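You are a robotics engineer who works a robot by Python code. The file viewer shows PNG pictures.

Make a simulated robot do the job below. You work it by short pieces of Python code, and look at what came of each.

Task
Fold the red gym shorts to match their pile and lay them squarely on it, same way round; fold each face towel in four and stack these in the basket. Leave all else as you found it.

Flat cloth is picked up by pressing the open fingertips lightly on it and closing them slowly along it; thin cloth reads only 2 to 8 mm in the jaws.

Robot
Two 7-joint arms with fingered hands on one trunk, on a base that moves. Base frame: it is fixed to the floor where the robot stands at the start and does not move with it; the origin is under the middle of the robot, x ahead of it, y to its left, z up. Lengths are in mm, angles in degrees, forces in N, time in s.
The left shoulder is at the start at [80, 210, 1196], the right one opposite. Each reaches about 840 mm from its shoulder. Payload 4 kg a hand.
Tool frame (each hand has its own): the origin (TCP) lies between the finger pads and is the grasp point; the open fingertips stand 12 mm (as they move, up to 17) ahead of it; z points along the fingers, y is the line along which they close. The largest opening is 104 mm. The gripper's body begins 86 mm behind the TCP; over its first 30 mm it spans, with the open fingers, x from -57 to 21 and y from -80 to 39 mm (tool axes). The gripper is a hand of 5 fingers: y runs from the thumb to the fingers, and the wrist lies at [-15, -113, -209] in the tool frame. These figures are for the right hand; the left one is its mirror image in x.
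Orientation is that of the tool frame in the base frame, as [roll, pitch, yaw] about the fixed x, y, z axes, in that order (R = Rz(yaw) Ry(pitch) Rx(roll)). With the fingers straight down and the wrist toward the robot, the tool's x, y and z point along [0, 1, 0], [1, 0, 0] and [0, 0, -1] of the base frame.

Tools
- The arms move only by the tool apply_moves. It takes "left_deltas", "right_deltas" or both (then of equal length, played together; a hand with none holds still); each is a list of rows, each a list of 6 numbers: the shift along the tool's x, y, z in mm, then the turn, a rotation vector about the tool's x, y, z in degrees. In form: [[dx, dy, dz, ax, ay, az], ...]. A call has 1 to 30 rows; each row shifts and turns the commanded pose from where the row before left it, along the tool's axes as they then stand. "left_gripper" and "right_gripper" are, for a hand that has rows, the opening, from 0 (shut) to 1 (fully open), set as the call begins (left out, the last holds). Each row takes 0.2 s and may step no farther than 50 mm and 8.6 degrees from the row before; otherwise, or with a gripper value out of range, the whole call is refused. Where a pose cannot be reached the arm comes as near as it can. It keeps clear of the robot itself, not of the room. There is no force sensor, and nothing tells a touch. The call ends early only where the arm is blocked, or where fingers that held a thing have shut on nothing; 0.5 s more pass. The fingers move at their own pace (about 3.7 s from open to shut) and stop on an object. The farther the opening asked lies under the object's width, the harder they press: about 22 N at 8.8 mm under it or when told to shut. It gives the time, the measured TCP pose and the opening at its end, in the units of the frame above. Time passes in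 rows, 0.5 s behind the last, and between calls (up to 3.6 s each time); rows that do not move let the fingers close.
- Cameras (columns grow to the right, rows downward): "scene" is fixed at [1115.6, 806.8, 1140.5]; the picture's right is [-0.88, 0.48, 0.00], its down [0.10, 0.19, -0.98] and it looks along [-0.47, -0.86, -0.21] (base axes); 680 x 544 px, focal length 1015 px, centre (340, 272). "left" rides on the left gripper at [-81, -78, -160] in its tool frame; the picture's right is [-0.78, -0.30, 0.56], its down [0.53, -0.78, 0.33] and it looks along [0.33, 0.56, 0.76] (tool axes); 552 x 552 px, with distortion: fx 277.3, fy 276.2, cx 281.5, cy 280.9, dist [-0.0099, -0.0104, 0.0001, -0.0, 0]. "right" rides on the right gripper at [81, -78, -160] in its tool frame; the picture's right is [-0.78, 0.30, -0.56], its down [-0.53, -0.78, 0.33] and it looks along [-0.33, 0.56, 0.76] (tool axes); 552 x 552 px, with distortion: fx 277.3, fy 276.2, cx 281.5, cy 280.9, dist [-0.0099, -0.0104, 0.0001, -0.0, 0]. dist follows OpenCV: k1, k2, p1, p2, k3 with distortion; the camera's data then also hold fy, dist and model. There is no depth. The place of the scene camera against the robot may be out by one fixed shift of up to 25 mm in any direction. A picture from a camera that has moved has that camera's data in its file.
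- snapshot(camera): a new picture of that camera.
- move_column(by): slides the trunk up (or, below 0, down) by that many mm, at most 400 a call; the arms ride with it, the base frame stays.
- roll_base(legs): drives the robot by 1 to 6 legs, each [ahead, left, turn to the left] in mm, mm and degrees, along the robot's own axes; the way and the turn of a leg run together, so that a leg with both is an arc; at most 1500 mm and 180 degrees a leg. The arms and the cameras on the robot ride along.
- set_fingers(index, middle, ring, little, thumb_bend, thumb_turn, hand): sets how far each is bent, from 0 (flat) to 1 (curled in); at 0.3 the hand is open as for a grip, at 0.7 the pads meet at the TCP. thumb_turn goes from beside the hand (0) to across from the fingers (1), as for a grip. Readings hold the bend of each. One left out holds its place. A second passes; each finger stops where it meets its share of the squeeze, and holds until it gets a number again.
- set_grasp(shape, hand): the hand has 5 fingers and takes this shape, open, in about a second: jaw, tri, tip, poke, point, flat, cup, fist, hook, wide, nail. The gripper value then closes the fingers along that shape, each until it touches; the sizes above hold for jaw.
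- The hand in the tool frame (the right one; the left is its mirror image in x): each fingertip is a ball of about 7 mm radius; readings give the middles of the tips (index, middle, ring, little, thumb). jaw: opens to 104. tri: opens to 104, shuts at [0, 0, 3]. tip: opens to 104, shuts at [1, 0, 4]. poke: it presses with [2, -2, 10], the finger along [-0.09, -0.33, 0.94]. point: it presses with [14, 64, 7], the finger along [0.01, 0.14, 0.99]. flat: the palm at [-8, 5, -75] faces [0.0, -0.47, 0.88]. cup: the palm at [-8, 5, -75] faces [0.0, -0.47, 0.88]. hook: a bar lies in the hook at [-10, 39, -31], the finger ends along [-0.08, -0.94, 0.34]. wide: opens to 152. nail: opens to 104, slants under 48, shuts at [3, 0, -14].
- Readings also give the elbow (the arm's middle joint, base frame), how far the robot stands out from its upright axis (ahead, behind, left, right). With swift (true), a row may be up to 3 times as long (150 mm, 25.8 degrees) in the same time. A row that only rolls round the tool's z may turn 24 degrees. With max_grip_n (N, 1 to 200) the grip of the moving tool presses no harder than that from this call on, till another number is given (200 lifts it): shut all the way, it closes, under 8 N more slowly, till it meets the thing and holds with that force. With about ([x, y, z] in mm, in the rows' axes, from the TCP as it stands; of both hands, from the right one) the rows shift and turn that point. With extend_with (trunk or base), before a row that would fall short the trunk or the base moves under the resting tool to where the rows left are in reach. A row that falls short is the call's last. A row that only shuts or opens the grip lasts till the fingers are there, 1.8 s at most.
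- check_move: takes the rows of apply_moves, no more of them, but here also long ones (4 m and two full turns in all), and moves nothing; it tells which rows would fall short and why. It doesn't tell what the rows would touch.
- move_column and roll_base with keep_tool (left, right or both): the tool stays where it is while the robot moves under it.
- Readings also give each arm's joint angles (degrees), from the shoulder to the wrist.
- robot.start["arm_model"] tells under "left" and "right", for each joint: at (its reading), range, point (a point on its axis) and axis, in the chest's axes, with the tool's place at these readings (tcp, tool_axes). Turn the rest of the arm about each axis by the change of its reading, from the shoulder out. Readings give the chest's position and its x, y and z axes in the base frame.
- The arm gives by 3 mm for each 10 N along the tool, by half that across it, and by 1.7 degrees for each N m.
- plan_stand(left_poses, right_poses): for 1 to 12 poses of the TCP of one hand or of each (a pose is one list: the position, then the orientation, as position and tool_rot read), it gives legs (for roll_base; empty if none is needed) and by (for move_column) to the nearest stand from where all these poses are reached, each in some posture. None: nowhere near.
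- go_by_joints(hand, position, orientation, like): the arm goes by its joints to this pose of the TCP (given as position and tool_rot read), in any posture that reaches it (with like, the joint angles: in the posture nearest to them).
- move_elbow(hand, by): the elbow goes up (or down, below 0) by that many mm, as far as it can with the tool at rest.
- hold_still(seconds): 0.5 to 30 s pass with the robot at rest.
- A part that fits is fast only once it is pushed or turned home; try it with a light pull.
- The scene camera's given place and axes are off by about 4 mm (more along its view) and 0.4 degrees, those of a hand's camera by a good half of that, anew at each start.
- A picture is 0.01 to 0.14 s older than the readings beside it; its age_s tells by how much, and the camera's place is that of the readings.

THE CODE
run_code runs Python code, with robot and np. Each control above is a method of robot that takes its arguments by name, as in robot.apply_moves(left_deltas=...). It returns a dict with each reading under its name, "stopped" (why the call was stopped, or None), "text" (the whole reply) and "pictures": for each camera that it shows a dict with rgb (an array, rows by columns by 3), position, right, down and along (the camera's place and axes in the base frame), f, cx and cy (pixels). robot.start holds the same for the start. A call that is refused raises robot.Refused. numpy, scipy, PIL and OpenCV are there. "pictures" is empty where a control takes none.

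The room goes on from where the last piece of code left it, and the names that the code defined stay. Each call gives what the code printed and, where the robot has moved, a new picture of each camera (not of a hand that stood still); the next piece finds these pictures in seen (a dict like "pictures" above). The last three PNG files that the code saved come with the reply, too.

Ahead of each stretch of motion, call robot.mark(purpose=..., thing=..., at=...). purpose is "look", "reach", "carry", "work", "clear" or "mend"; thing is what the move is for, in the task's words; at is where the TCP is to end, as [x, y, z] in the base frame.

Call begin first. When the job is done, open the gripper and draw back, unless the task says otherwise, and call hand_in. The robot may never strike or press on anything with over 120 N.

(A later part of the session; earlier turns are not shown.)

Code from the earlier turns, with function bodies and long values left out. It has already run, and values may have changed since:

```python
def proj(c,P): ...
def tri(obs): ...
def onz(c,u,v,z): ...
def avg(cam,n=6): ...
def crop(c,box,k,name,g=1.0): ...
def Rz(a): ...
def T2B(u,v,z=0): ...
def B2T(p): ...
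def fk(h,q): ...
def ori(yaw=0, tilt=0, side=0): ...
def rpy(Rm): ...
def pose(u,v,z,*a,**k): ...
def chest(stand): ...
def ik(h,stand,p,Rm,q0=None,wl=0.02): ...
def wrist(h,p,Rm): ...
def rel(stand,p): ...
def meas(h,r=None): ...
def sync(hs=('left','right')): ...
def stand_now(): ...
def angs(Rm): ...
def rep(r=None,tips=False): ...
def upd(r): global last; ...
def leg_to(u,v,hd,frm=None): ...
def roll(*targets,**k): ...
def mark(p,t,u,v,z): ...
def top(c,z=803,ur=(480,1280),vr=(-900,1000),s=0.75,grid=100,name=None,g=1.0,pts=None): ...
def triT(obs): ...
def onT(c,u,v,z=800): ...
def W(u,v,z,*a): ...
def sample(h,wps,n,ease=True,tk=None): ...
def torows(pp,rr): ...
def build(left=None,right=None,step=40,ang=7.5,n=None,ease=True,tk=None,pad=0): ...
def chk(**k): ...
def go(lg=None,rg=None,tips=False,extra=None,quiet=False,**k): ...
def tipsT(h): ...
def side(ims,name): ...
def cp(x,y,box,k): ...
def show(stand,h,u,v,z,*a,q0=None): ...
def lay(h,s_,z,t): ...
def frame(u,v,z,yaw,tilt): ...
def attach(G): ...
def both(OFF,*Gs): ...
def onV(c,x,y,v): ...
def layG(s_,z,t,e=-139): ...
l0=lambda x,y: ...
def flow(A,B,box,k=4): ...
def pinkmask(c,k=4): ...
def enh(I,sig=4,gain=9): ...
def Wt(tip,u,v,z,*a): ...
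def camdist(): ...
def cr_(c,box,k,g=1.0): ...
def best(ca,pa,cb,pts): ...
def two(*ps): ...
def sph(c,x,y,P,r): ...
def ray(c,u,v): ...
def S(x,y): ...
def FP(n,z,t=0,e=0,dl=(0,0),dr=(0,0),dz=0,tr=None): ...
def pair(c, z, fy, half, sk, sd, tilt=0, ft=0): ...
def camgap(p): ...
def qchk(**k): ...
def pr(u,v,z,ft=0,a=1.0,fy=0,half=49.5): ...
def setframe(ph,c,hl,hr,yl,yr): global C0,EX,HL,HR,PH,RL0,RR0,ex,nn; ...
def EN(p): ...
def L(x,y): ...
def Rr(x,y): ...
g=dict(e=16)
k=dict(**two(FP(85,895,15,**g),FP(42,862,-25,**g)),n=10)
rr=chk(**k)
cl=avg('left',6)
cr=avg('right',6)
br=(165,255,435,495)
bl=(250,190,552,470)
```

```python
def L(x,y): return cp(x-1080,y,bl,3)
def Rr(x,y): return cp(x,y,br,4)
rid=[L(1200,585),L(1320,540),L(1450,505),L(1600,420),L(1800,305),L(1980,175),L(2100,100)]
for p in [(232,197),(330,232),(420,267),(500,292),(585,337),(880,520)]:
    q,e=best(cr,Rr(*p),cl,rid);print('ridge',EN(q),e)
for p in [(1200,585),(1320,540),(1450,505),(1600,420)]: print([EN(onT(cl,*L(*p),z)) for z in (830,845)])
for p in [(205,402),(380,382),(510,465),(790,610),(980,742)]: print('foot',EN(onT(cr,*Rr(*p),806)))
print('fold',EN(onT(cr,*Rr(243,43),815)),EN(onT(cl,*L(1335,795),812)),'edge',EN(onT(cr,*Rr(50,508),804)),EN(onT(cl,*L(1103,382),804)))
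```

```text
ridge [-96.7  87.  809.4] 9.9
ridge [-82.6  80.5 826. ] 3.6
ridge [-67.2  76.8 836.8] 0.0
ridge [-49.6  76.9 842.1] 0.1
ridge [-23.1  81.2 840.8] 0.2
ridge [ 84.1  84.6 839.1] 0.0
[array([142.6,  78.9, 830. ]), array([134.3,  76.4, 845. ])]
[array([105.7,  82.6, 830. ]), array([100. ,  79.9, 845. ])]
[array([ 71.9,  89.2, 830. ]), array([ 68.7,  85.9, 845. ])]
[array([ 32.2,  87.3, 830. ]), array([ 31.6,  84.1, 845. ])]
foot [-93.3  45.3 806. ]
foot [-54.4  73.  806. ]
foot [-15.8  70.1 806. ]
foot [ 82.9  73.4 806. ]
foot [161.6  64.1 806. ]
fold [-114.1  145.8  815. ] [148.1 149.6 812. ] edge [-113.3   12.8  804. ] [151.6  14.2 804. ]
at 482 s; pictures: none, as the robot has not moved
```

```python
HL=HR=82;g=dict(e=20)
mark('mend','yellow face towel, turn the half back',795,605,836)
k1=dict(**two(FP(72,860,-8,**g),FP(78,833,0,**g)),n=6)
ps=[FP(105,872,5,**g),FP(146,888,12,**g),FP(192,870,22,**g),FP(222,838,28,**g)]
r2=qchk(**two(FP(72,860,-8,**g),FP(78,833,0,**g),*ps),n=20);print(r2['text'][:50])
if 'every row' in r2['text']:
    go(**k1,lg=0.42,rg=0.42,quiet=True)
    go(**two(FP(78,833,0,**g)),n=1,lg=0,rg=0,quiet=True)
    go(**two(*ps),n=11,tips=True)
    cl=avg('left',3);cr=avg('right',3)
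    side([top(cl,808,(620,1020),(380,720),2.2,20,g=0.9),top(cr,808,(620,1020),(380,720),2.2,20,g=0.9)],'c.png')
```

```text
every row is in reach
left fingertips at the last 
t 489.6 stopped None stand (np.float64(347.2), np.float64(491.8), 0.0, 1193.6)
  l [874.4 630.4 837.4] [-77.3  28.    0.1] dev [ 0.   1.1 -0.6] w 0.0 q [ 39  35 -39  64  86 -84 -84] el [544. 808. 938.]
    tips [[-7.7, 5.4, 4.6], [13.7, 2.4, 4.4], [28.3, 0.2, 1.3], [42.5, 2.1, -12.1], [0.2, -7.8, 4.6]] [0.66, 0.7, 0.72, 0.72, 0.7, 1.0]
  r [714.9 593.3 836.7] [103.2 -27.9   0. ] dev [ 0.3  0.9 -1.3] w 0.0 q [ -7  67 -86  76  70 -80 -21] el [ 706.  293. 1077.]
    tips [[8.4, 2.9, 4.2], [-10.7, 2.8, 3.9], [-28.2, 0.4, 1.0], [-42.6, 1.9, -12.1], [0.2, -11.4, 3.6]] [0.7, 0.71, 0.71, 0.72, 0.7, 1.0]
at 490 s; pictures: scene, right, left, c.png
```

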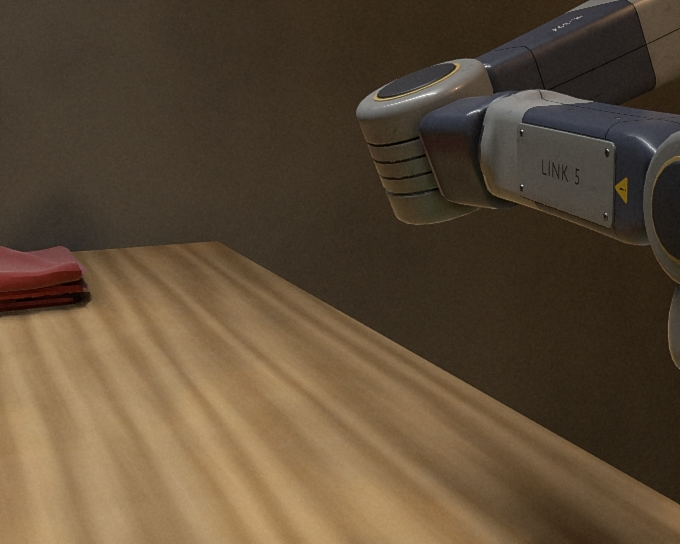

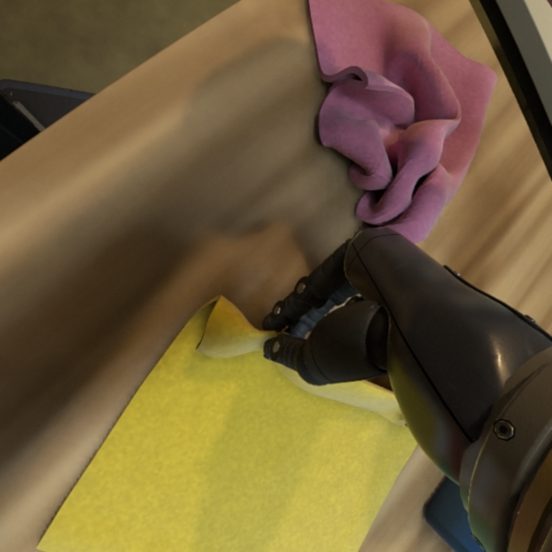

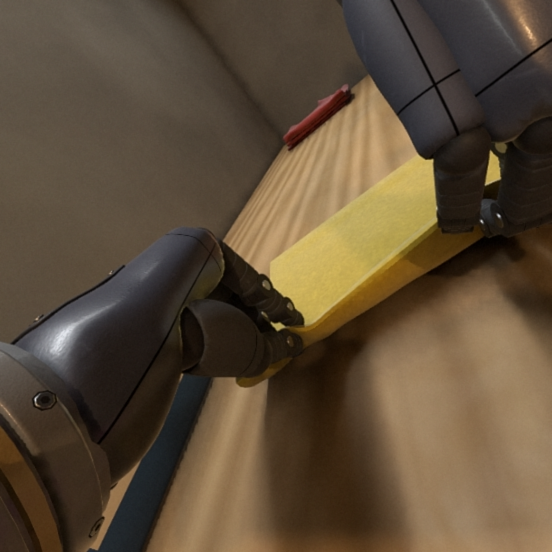

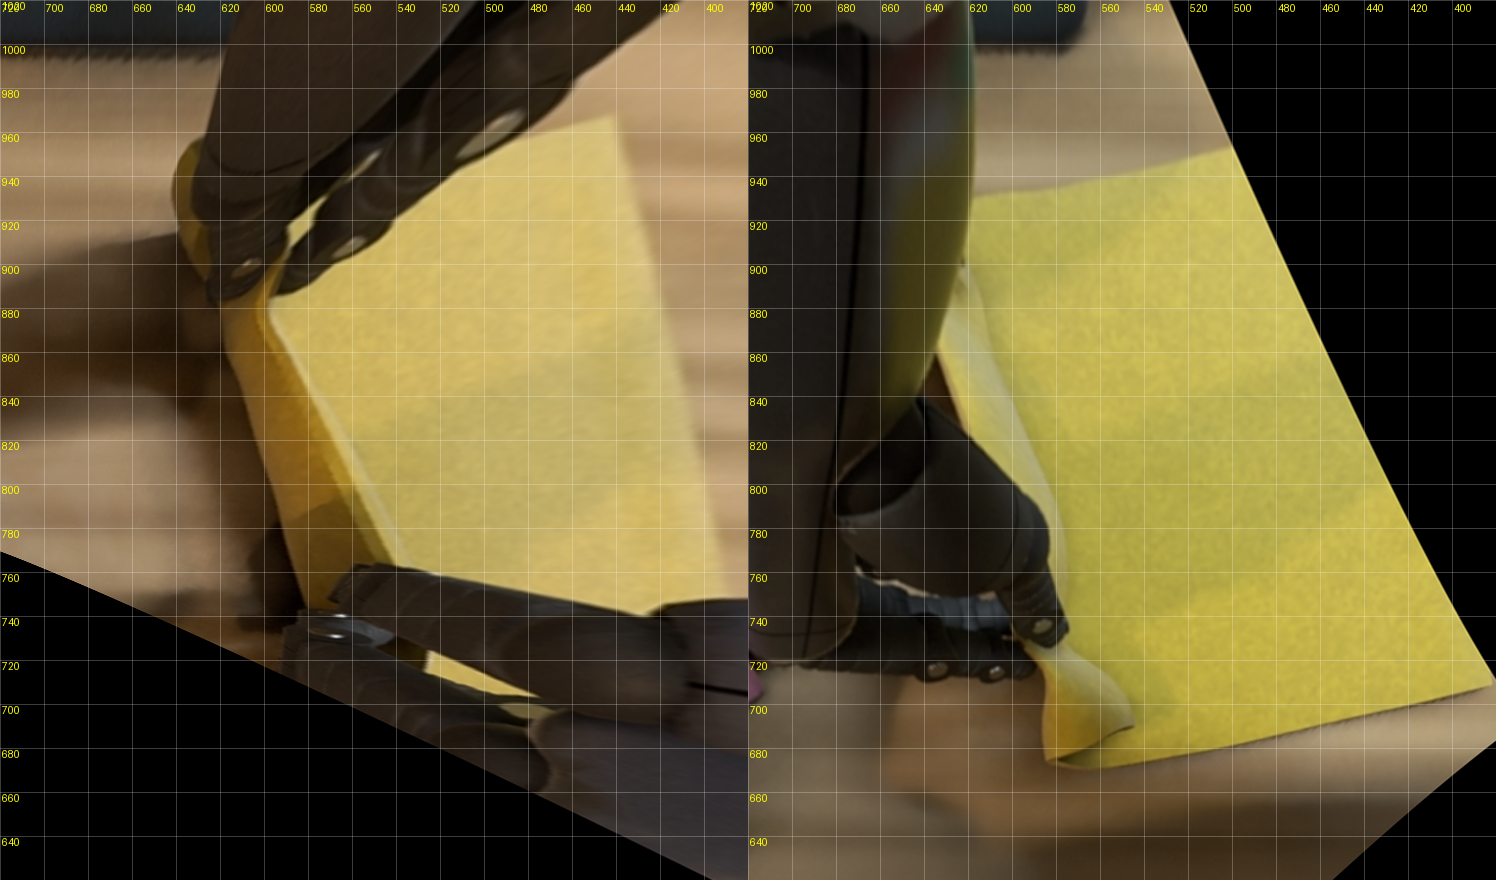

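```python
go(**two(FP(240,823,30,**g)),n=3,quiet=True)
go(**two(FP(241,828,28,**g)),n=2,pad=2,lg=0.35,rg=0.35,quiet=True)
HL=HR=100;g=dict(e=20)
go(**two(FP(250,862,10,**g),FP(222,868,-22,**g)),n=8,lg=0.55,rg=0.55,quiet=True)
cl=avg('left',4);cr=avg('right',4)
side([cr_(cr,(110,220,450,520),3,0.7),cr_(cl,(230,190,552,490),3,0.7)],'c.png')
side([top(cl,808,(620,1020),(380,720),2.2,20,g=0.9),top(cr,808,(620,1020),(380,720),2.2,20,g=0.9)],'d.png')
```

```text
at 495 s; pictures: scene, right, left, c.png, d.png
```

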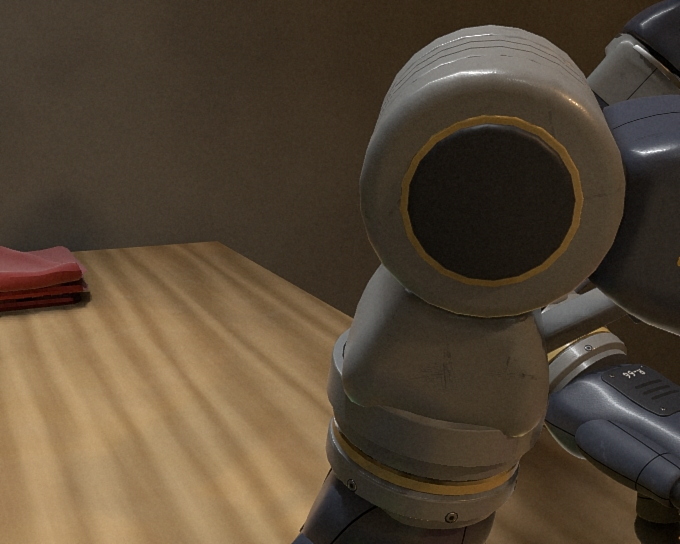

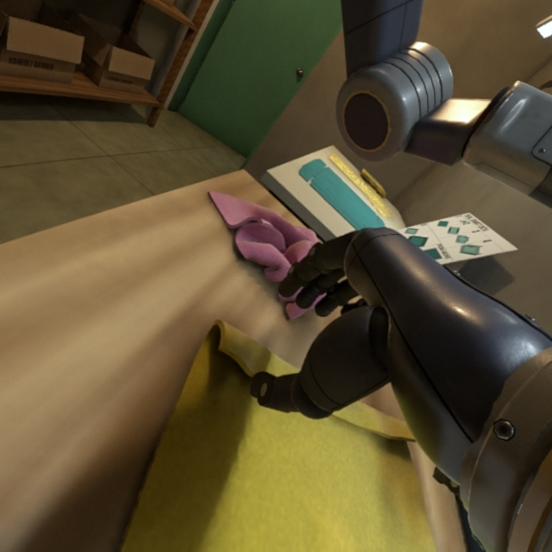

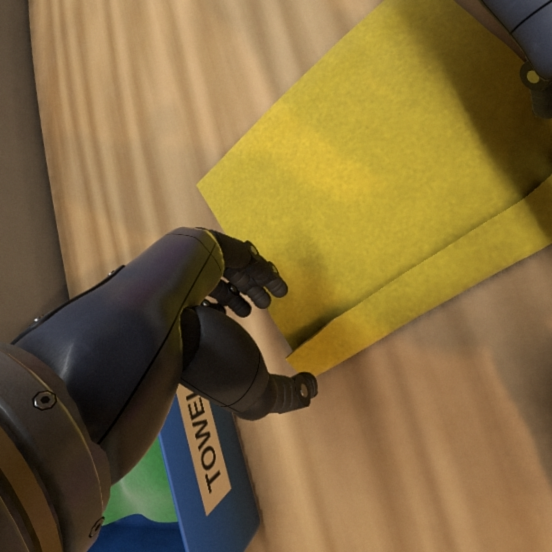

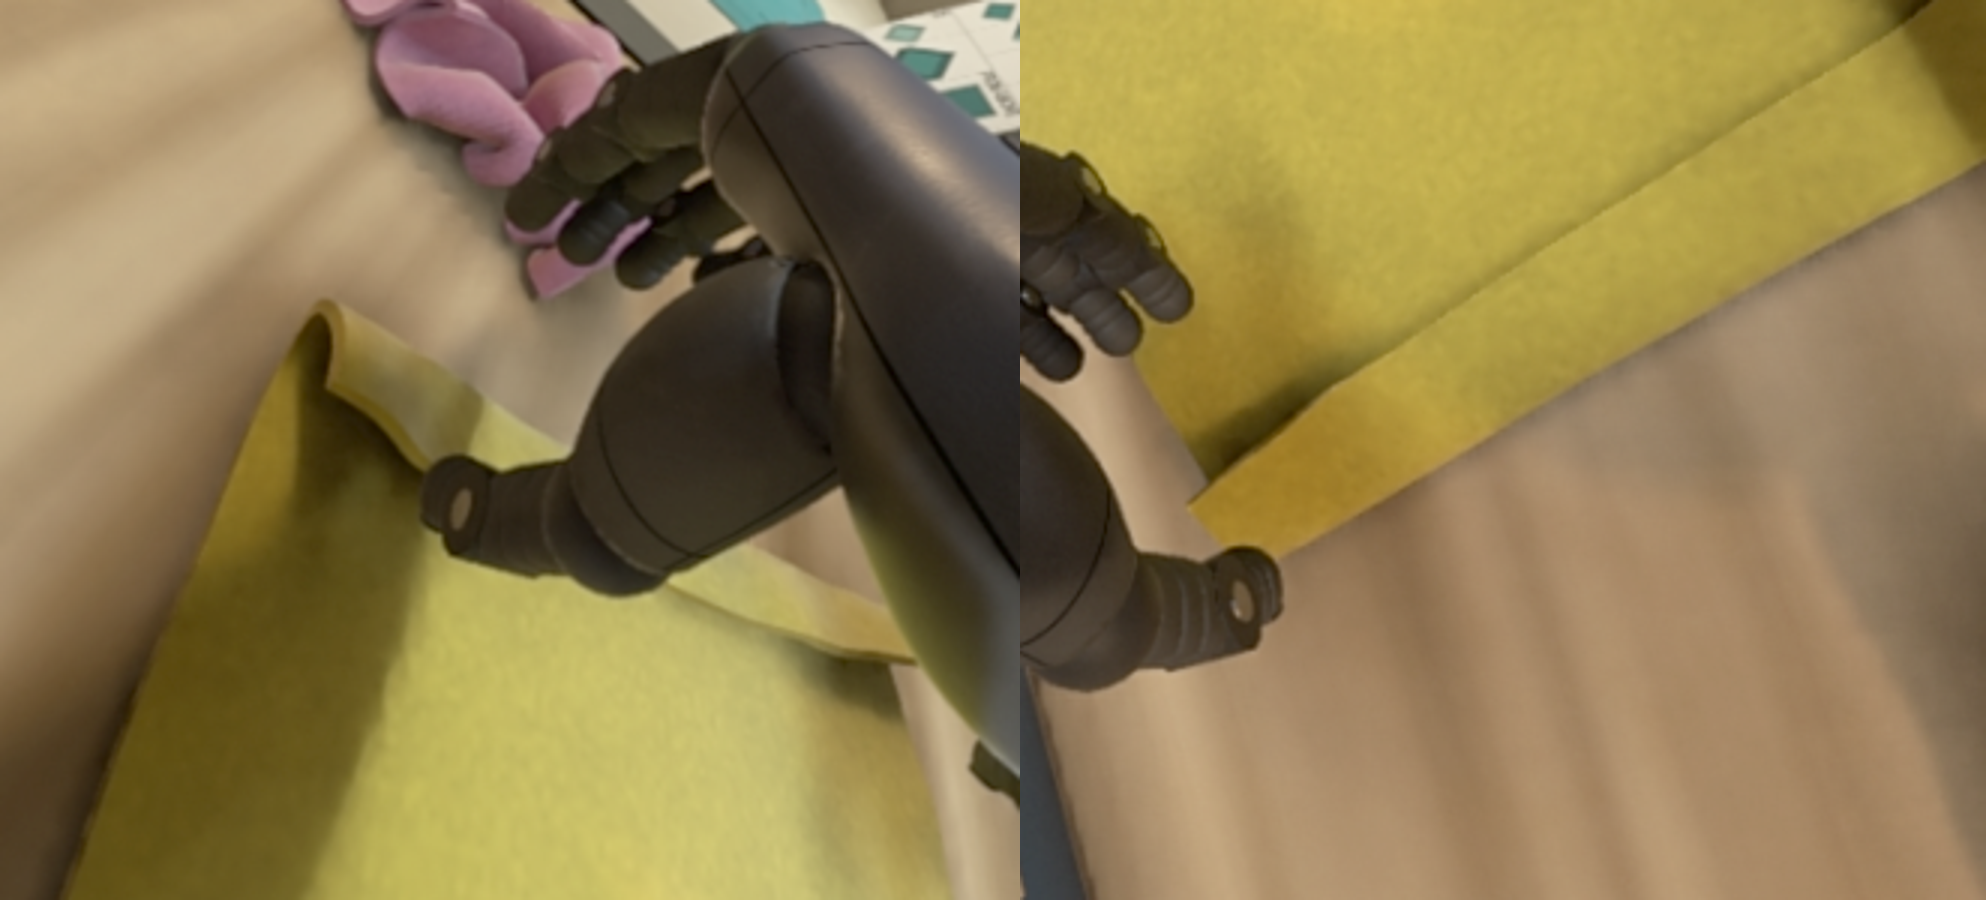

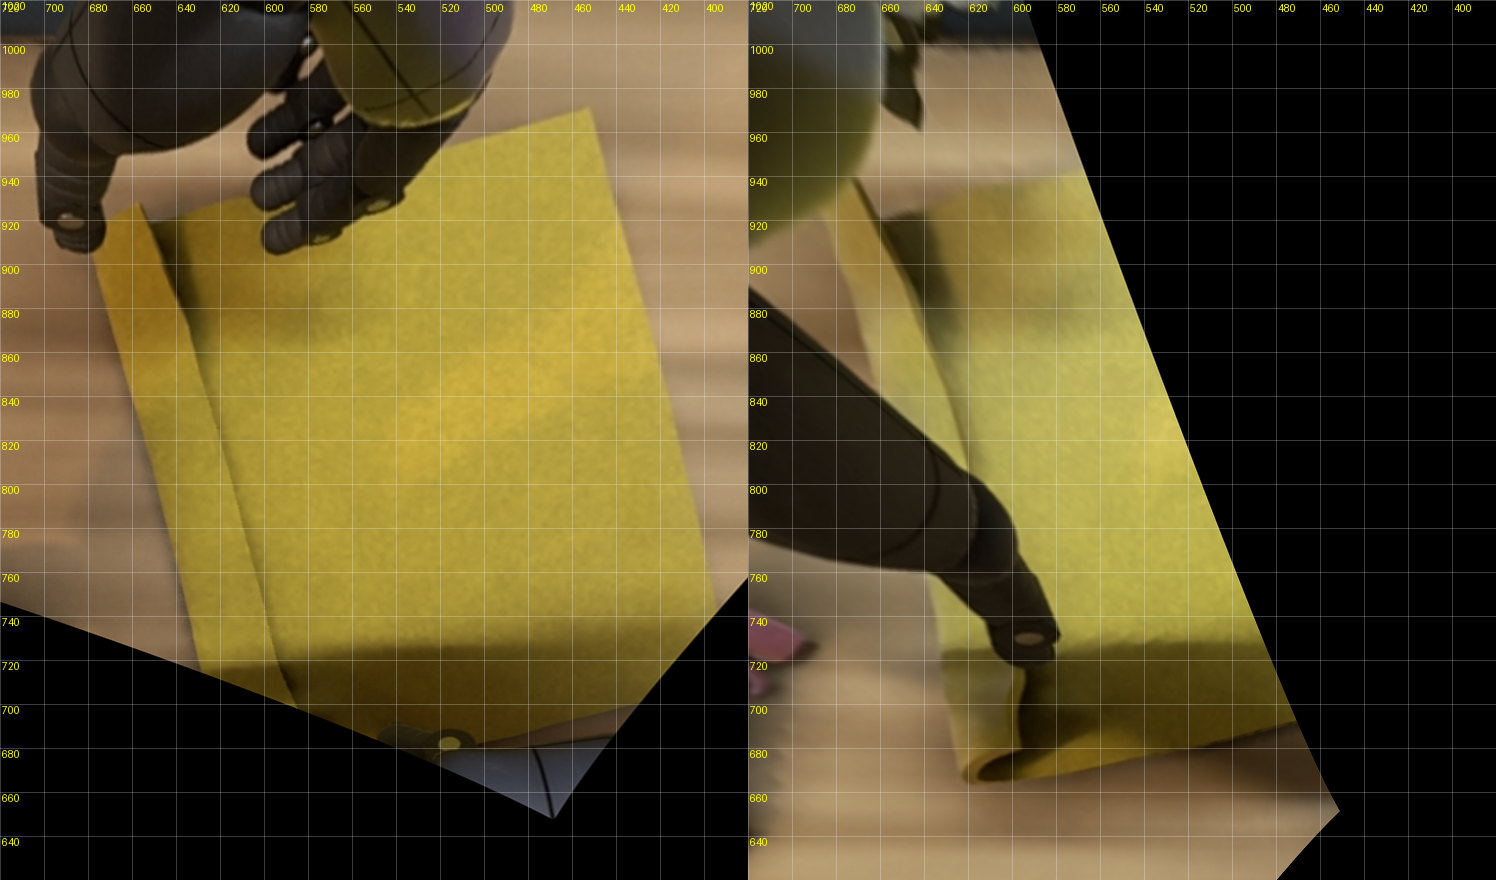

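```python
br=(110,220,450,520);bl=(230,190,552,490)
def L(x,y): return cp(x-1020,y,bl,3)
def Rr(x,y): return cp(x,y,br,3)
for z in (810,820,830): print(z,'near tip',EN(onT(cr,*Rr(330,383),z)),'crease',EN(onT(cr,*Rr(326,302),z)),'far tip',EN(onT(cl,*L(1190,505),z)))
edgeL=[L(1190,505),L(1270,435),L(1335,382),L(1500,275),L(1750,115),L(1930,0)]
for p in [(900,660),(850,655),(780,630),(680,590),(425,468),(380,420)]:
    q,e=best(cr,Rr(*p),cl,edgeL);print('edge',EN(q),e)
for p in [(1290,550),(1600,372),(1980,165)]: print('crease',EN(onT(cl,*L(*p),808)))
print(EN(onT(cl,197,184,804)),EN(onT(cr,*Rr(250,420),804)),EN(onT(cr,*Rr(80,860),804)))
```

```text
810 near tip [-95.  233.8 810. ] crease [-103.6  258.7  810. ] far tip [157.9 237.3 810. ]
820 near tip [-98.7 225.6 820. ] crease [-106.8  249.2  820. ] far tip [152.9 237.1 820. ]
830 near tip [-102.3  217.5  830. ] crease [-109.9  239.5  830. ] far tip [147.8 237.  830. ]
edge [140.  234.9 820.3] 0.1
edge [114.9 230.1 816.1] 0.0
edge [ 78.7 226.5 815. ] 0.0
edge [ 35.1 224.8 811.9] 0.3
edge [-62.8 221.6 812.3] 0.2
edge [-72.3 226.4 806.7] 7.7
crease [137.2 262.5 808. ]
crease [ 38.6 258.6 808. ]
crease [-52.5 257.8 808. ]
[156.6  25.3 804. ] [-110.1  216.8  804. ] [-110.1  126.5  804. ]
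at 495 s; pictures: none, as the robot has not moved
```

```python
import inspect
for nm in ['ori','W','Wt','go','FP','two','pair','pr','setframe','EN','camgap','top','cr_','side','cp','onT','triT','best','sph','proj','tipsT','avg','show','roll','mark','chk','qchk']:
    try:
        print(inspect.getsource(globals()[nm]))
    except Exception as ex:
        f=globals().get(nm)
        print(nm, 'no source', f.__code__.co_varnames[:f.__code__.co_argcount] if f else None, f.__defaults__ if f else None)
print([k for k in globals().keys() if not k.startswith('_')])
```

```text
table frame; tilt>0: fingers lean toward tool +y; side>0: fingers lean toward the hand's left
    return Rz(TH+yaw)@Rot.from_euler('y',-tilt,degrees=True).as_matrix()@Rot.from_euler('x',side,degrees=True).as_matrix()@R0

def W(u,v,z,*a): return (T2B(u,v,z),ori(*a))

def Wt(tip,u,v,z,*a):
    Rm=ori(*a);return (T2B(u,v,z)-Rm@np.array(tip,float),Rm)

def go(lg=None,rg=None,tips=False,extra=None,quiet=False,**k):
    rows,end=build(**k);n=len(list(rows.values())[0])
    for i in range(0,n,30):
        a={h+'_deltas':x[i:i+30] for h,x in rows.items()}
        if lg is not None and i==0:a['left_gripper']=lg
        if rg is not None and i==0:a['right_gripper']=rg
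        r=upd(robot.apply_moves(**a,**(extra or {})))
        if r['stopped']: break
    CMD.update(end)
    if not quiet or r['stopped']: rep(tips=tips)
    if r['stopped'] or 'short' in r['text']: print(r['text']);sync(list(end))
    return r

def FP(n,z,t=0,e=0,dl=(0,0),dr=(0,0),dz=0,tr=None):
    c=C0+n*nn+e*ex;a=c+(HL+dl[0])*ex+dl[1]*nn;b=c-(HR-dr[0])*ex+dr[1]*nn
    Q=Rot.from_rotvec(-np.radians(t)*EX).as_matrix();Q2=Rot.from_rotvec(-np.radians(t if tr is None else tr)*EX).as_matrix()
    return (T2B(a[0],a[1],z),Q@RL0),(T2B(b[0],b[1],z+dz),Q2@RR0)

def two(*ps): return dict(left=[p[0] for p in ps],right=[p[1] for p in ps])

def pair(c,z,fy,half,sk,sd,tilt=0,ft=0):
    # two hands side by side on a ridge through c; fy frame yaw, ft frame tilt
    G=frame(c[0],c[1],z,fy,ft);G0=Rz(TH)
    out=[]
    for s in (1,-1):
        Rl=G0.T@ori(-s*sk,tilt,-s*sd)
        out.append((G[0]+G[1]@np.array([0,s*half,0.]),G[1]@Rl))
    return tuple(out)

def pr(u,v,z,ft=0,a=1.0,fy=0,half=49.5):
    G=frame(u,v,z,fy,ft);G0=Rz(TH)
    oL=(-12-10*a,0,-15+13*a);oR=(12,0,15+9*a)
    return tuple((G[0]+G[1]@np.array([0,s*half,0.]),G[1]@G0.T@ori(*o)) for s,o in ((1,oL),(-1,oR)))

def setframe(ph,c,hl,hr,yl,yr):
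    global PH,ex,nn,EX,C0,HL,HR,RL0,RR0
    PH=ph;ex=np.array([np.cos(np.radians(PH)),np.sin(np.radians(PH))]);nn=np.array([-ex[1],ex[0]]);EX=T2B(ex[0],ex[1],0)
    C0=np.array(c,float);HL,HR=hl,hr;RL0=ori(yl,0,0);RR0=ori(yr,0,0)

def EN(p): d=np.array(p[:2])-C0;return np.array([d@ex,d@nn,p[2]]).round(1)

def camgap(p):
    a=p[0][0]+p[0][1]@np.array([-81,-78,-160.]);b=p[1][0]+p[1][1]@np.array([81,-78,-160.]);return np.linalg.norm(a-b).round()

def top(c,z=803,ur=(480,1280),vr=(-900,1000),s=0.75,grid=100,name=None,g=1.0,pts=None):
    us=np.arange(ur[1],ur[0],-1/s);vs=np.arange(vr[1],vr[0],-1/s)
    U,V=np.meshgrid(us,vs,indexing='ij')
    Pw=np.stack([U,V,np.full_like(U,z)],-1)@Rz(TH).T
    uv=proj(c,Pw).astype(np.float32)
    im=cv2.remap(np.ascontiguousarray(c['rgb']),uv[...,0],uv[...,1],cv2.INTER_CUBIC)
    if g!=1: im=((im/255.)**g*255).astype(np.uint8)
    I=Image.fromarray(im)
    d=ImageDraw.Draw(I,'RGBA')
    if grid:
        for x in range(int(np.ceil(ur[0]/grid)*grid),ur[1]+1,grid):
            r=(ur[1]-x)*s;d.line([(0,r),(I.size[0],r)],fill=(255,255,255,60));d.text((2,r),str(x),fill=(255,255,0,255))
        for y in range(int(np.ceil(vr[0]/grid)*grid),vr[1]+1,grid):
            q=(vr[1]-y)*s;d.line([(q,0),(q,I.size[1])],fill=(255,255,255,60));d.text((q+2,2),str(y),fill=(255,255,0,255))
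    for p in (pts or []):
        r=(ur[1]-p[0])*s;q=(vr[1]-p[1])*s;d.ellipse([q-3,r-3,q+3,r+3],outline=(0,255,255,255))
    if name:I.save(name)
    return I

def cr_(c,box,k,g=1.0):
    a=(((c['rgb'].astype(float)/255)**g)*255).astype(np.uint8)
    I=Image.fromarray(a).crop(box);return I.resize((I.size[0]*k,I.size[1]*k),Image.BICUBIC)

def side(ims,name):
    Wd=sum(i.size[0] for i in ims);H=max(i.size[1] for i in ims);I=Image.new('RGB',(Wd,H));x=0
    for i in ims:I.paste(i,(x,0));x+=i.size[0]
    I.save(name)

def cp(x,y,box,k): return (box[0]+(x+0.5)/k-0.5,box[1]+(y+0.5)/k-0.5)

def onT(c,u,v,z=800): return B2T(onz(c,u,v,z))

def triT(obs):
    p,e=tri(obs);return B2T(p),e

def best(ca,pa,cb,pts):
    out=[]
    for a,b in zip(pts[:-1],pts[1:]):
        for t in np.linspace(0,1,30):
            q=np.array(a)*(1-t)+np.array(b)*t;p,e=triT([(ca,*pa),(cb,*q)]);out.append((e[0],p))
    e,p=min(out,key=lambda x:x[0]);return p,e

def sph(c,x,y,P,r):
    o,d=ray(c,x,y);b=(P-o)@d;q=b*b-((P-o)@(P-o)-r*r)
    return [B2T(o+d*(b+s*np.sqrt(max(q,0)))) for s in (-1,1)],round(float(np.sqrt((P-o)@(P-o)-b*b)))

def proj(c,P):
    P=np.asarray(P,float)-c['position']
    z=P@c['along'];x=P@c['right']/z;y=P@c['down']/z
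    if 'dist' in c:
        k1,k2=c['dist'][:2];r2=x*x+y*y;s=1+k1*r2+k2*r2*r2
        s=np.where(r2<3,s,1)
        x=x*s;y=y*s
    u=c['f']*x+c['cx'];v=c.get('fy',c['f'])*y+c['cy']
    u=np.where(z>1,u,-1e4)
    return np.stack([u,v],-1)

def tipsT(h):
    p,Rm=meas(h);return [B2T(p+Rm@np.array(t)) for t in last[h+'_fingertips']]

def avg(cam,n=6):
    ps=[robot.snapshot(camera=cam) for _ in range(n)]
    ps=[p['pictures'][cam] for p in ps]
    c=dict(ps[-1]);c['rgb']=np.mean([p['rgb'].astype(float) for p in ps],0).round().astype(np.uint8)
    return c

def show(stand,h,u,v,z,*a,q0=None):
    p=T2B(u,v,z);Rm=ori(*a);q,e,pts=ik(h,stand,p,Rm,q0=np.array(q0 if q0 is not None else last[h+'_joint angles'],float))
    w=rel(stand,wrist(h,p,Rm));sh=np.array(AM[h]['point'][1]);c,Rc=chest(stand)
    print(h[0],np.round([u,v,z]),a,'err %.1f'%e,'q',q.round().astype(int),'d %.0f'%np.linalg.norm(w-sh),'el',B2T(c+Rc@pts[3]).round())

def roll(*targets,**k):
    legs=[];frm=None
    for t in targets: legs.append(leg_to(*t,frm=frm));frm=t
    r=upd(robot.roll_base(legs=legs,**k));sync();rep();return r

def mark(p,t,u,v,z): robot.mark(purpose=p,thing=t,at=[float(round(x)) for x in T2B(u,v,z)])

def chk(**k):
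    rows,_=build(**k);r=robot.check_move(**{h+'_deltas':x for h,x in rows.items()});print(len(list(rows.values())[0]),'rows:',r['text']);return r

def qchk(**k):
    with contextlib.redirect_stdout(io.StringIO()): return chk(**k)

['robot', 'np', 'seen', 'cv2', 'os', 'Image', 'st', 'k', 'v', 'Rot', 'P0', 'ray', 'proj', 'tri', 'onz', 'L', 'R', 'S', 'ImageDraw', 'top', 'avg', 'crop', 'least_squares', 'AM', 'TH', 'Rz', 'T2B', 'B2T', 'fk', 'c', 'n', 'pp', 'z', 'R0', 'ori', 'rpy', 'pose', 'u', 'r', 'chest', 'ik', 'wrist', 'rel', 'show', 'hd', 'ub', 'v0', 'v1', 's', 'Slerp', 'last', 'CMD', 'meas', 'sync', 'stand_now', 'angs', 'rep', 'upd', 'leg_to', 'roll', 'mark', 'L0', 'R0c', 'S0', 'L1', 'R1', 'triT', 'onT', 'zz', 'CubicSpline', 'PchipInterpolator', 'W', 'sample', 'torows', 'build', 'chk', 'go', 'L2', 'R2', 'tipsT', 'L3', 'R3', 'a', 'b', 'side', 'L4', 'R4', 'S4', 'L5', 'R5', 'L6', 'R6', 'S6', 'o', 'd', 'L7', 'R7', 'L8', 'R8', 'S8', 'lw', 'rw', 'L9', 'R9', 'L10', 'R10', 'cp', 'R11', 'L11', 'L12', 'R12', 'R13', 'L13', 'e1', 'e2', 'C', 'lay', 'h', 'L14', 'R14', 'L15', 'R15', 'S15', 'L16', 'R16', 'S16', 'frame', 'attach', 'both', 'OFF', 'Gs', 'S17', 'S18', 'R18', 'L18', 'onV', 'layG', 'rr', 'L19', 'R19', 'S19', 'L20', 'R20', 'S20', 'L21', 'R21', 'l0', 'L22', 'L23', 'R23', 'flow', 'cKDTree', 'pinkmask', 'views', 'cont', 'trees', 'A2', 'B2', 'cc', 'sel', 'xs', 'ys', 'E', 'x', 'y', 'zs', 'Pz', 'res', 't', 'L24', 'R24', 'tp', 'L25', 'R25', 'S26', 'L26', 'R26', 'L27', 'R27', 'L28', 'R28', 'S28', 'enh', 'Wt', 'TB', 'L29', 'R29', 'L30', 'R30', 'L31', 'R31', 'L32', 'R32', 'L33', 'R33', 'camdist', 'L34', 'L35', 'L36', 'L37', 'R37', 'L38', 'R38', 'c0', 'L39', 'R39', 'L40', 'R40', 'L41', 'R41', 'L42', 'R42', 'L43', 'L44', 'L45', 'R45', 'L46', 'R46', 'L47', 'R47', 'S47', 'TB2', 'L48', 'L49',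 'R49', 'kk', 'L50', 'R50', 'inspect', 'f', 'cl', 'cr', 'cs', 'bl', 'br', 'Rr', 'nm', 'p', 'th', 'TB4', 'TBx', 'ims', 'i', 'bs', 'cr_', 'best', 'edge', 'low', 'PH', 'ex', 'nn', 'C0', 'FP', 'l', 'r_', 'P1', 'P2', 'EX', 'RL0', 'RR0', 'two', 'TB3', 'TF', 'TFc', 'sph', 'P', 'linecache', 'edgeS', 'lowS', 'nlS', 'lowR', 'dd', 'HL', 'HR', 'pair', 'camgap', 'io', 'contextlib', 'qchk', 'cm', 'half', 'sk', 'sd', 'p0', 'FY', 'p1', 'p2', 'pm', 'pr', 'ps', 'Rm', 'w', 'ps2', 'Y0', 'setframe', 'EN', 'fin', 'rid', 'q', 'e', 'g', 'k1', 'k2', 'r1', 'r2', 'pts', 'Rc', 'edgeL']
at 495 s; pictures: none, as the robot has not moved
```

```python
print('ex',ex,type(ex))
cl=avg('left',6);cr=avg('right',6);cs=avg('scene',6)
side([cr_(cl,(0,0,552,552),2),cr_(cr,(0,0,552,552),2)],'a.png')
cr_(cs,(0,0,680,544),2).save('b.png')
rep(tips=True)
print([EN(p) for p in tipsT('left')],[EN(p) for p in tipsT('right')])
```

```text
ex [0.97437006 0.22495105] <class 'numpy.ndarray'>
t 495.0 stopped None stand (np.float64(347.2), np.float64(491.8), 0.0, 1193.9)
  l [892.2 632.5 868.4] [-77.  -21.9   0.1] dev [ 0.2 -0.8  0.4] w 55.2 q [ 23  58 -56  67  57 -93 -47] el [ 650.  811. 1023.]
    tips [[-5.4, 35.7, 4.6], [11.2, 36.8, 3.9], [27.1, 36.7, 0.1], [42.5, 37.8, -11.9], [-0.3, -35.8, 4.1]] [0.48, 0.48, 0.48, 0.48, 0.5, 1.0]
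  r [697.7 588.8 867.5] [103.1  21.9   0. ] dev [ 0.6  0.5 -0.5] w 55.8 q [ 30  41 -80  92  88 -60 -59] el [590. 165. 966.]
    tips [[5.9, 35.0, 4.0], [-10.6, 36.2, 3.8], [-28.2, 35.5, 0.3], [-42.4, 37.3, -12.0], [0.3, -36.4, 2.3]] [0.48, 0.48, 0.48, 0.48, 0.5, 1.0]
[array([114.6, 189.8, 850.8]), array([131.2, 188.4, 851.1]), array([147.2, 187.1, 854.7]), array([162.5, 181.6, 865.4]), array([119.6, 255.8, 877.9])] [array([-85.2, 256.2, 876.8]), array([-68.8, 257.3, 877.5]), array([-51.2, 255.4, 880.5]), array([-37. , 252.5, 892.5]), array([-79.5, 189.3, 851.8])]
at 495 s; pictures: b.png
```

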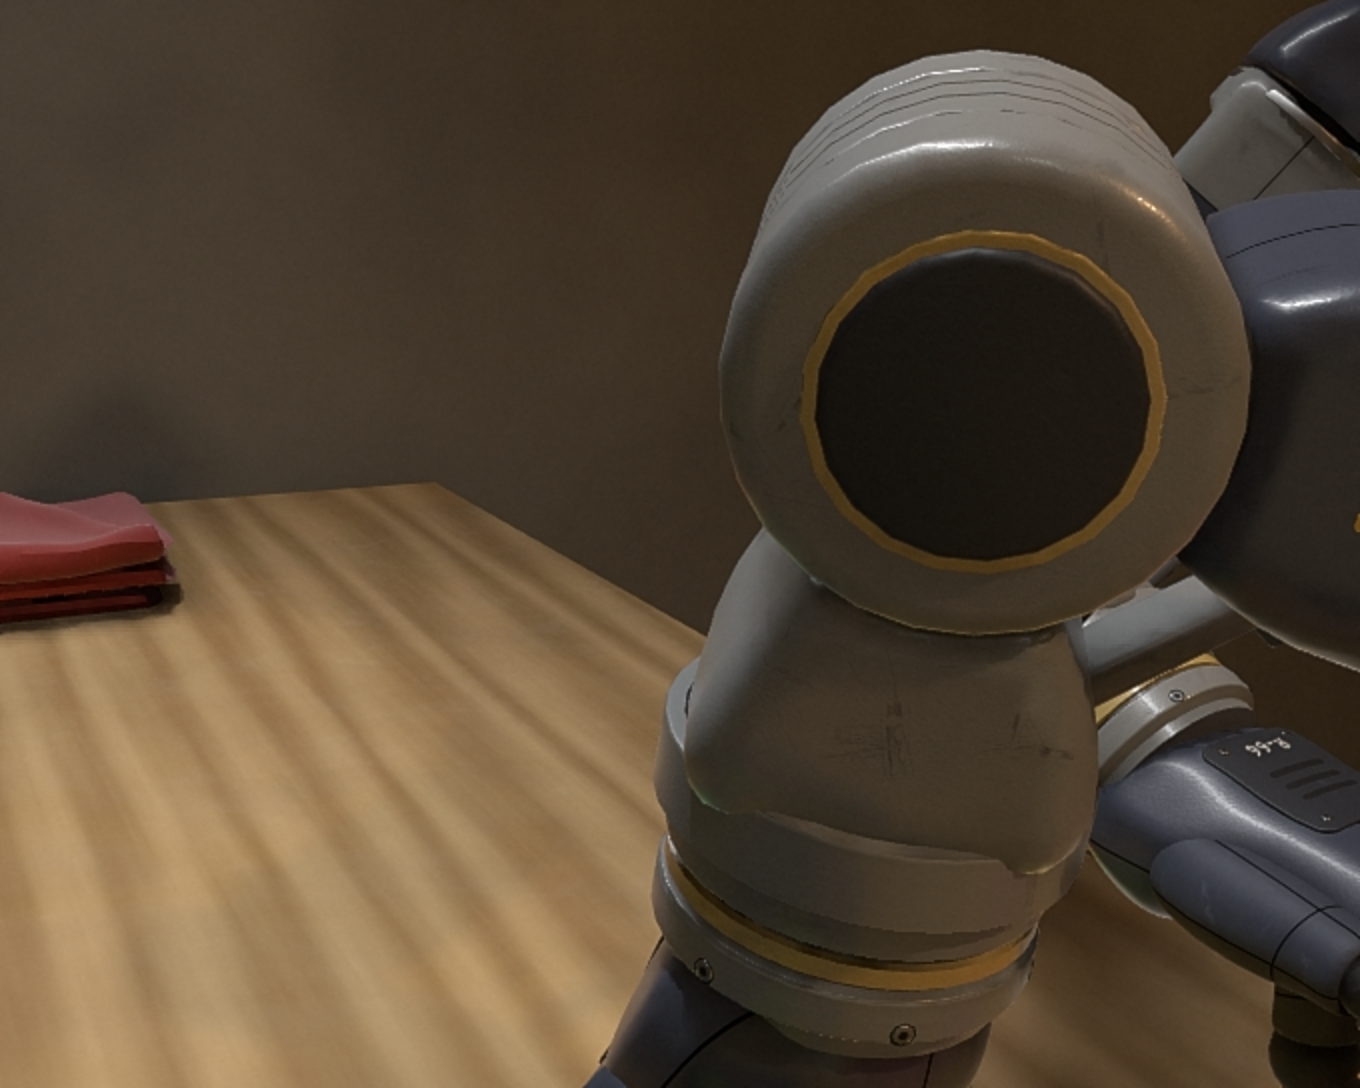

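```python
cr_(cl,(0,0,552,552),2).save('a.png')
cr_(cr,(0,0,552,552),2).save('c.png')
```

```text
at 495 s; pictures: a.png, c.png
```

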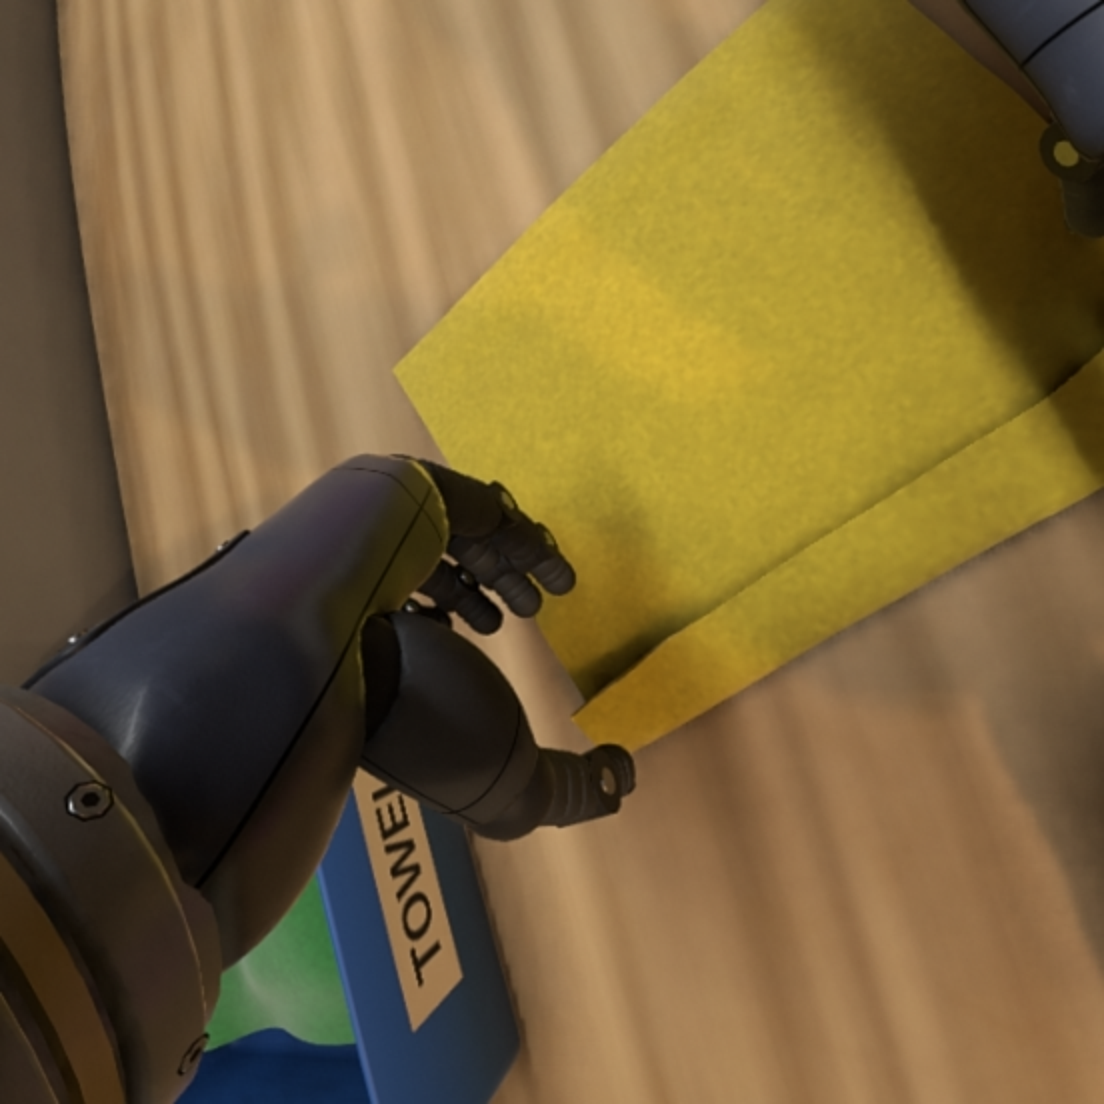

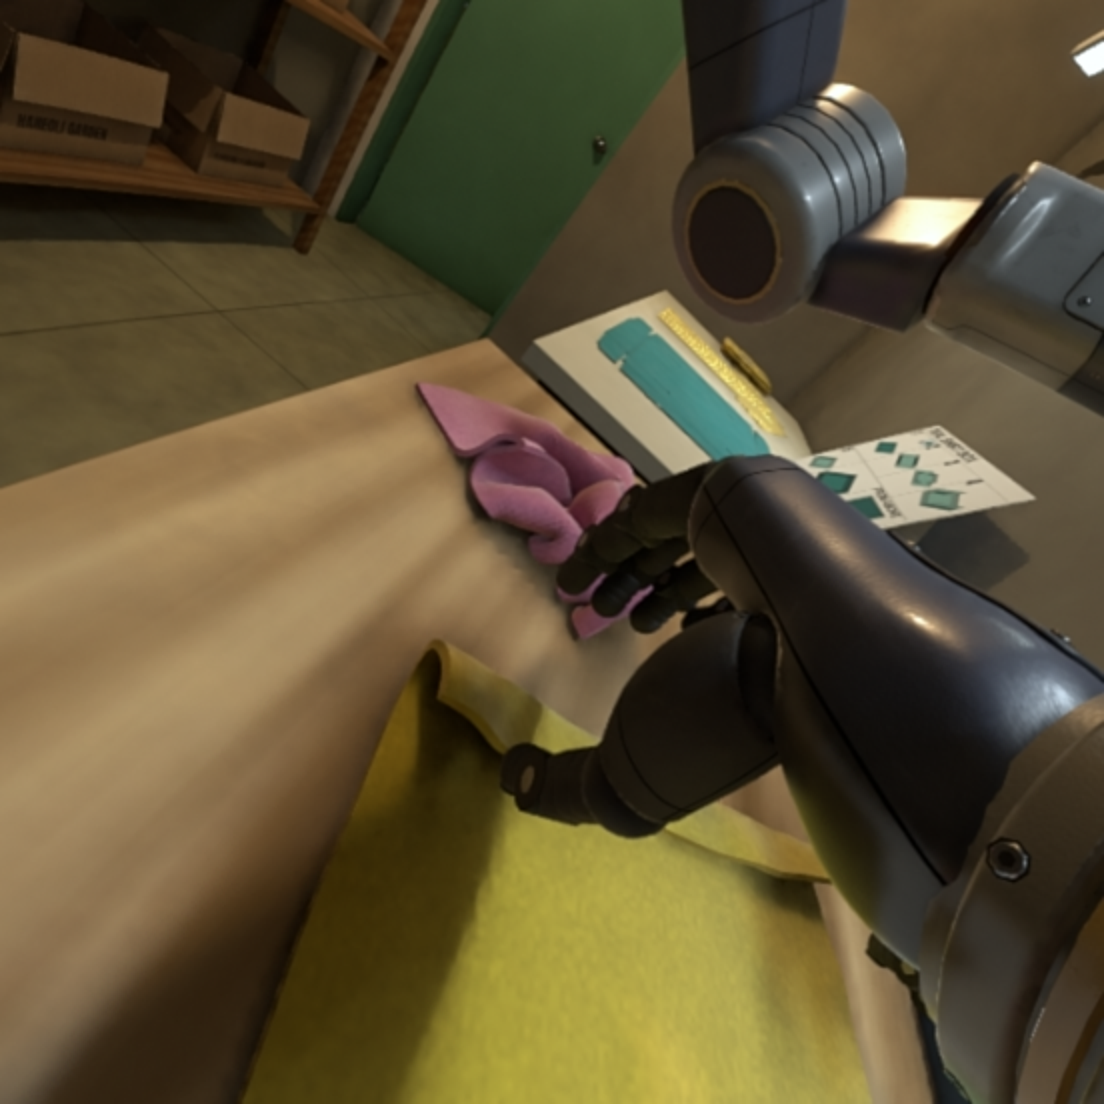

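```python
HL=HR=116
p1=FP(220,830,-33,e=24,dz=-1)
rr=qchk(**two(FP(219,848,-29,e=24),p1,FP(246,830,-33,e=24,dz=-1),FP(158,925,-25,e=24),FP(45,824,-25,e=24)));print(rr['text'][:400]);print(camgap(p1))
```

```text
every row is in reach
left fingertips at the last pose, as now bent (base frame): [[986.0, 350.0, 805.0], [1003.0, 351.0, 805.0], [1020.0, 352.0, 808.0], [1036.0, 347.0, 818.0], [983.0, 414.0, 836.0]]
right fingertips at the last pose, as now bent (base frame): [[748.0, 381.0, 835.0], [765.0, 384.0, 835.0], [782.0, 385.0, 839.0], [797.0, 384.0, 850.0], [763.0, 318.0, 806.0]]
280.0
at 495 s; pictures: scene
```

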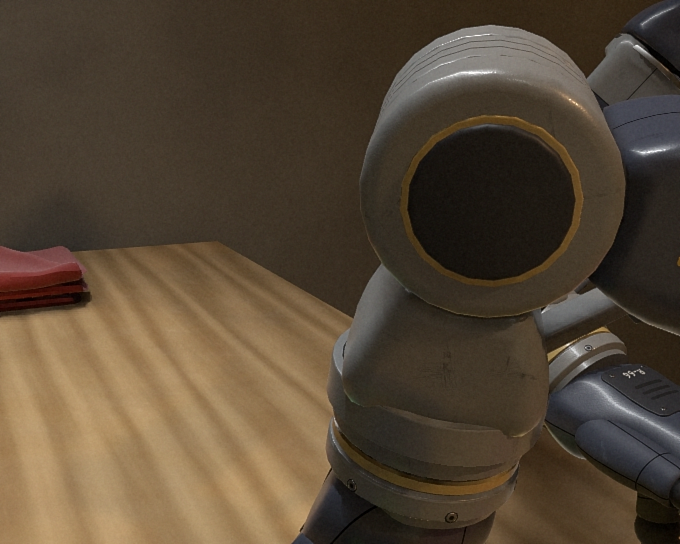

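```python
p1=FP(222,831,-33,e=24,dz=-1,dr=(0,-6))
q=B2T(p1[0][0]);mark('reach','yellow face towel',*q)
go(**two(FP(219,850,-29,e=24,dr=(0,-5)),p1),lg=0.38,rg=0.38,n=6,pad=1,tips=True)
print([EN(p) for p in tipsT('left')],[EN(p) for p in tipsT('right')])
cl=avg('left',5);cr=avg('right',5)
side([cr_(cl,(220,220,380,420),5,0.7),cr_(cr,(170,220,330,420),5,0.7)],'c.png')
```

```text
t 497.3 stopped None stand (np.float64(347.2), np.float64(491.8), 0.0, 1193.9)
  l [911.6 637.  830.8] [-76.8 -32.7   0.1] dev [ 0.1 -0.8 -0.2] w 38.8 q [ 15  61 -59  53  52 -90 -48] el [ 672.  781. 1038.]
    tips [[-5.6, 27.0, 3.9], [10.8, 26.1, 3.7], [28.6, 26.3, -0.2], [42.2, 29.2, -11.7], [-0.2, -27.8, 3.3]] [0.55, 0.55, 0.55, 0.55, 0.55, 1.0]
  r [687.5 579.9 829.7] [103.1  32.8  -0.2] dev [ 0.7  0.1 -0.3] w 39.7 q [ 39  29 -82  85  96 -63 -80] el [528. 174. 930.]
    tips [[5.7, 26.2, 4.4], [-11.1, 27.3, 3.8], [-27.5, 27.9, -0.2], [-42.7, 29.1, -11.9], [-0.1, -26.5, 3.0]] [0.55, 0.55, 0.54, 0.55, 0.55, 1.0]
[array([134.3, 200.5, 812.9]), array([150.7, 201.3, 813.6]), array([168.6, 199. , 816.8]), array([182.2, 190.3, 824.9]), array([139.6, 246.3, 843. ])] [array([-97. , 240.4, 840.2]), array([-80.2, 241. , 841.3]), array([-63.8, 239.3, 845.1]), array([-48.7, 234.1, 855.6]), array([-91.1, 195.3, 812.8])]
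at 497 s; pictures: scene, right, left, c.png
```

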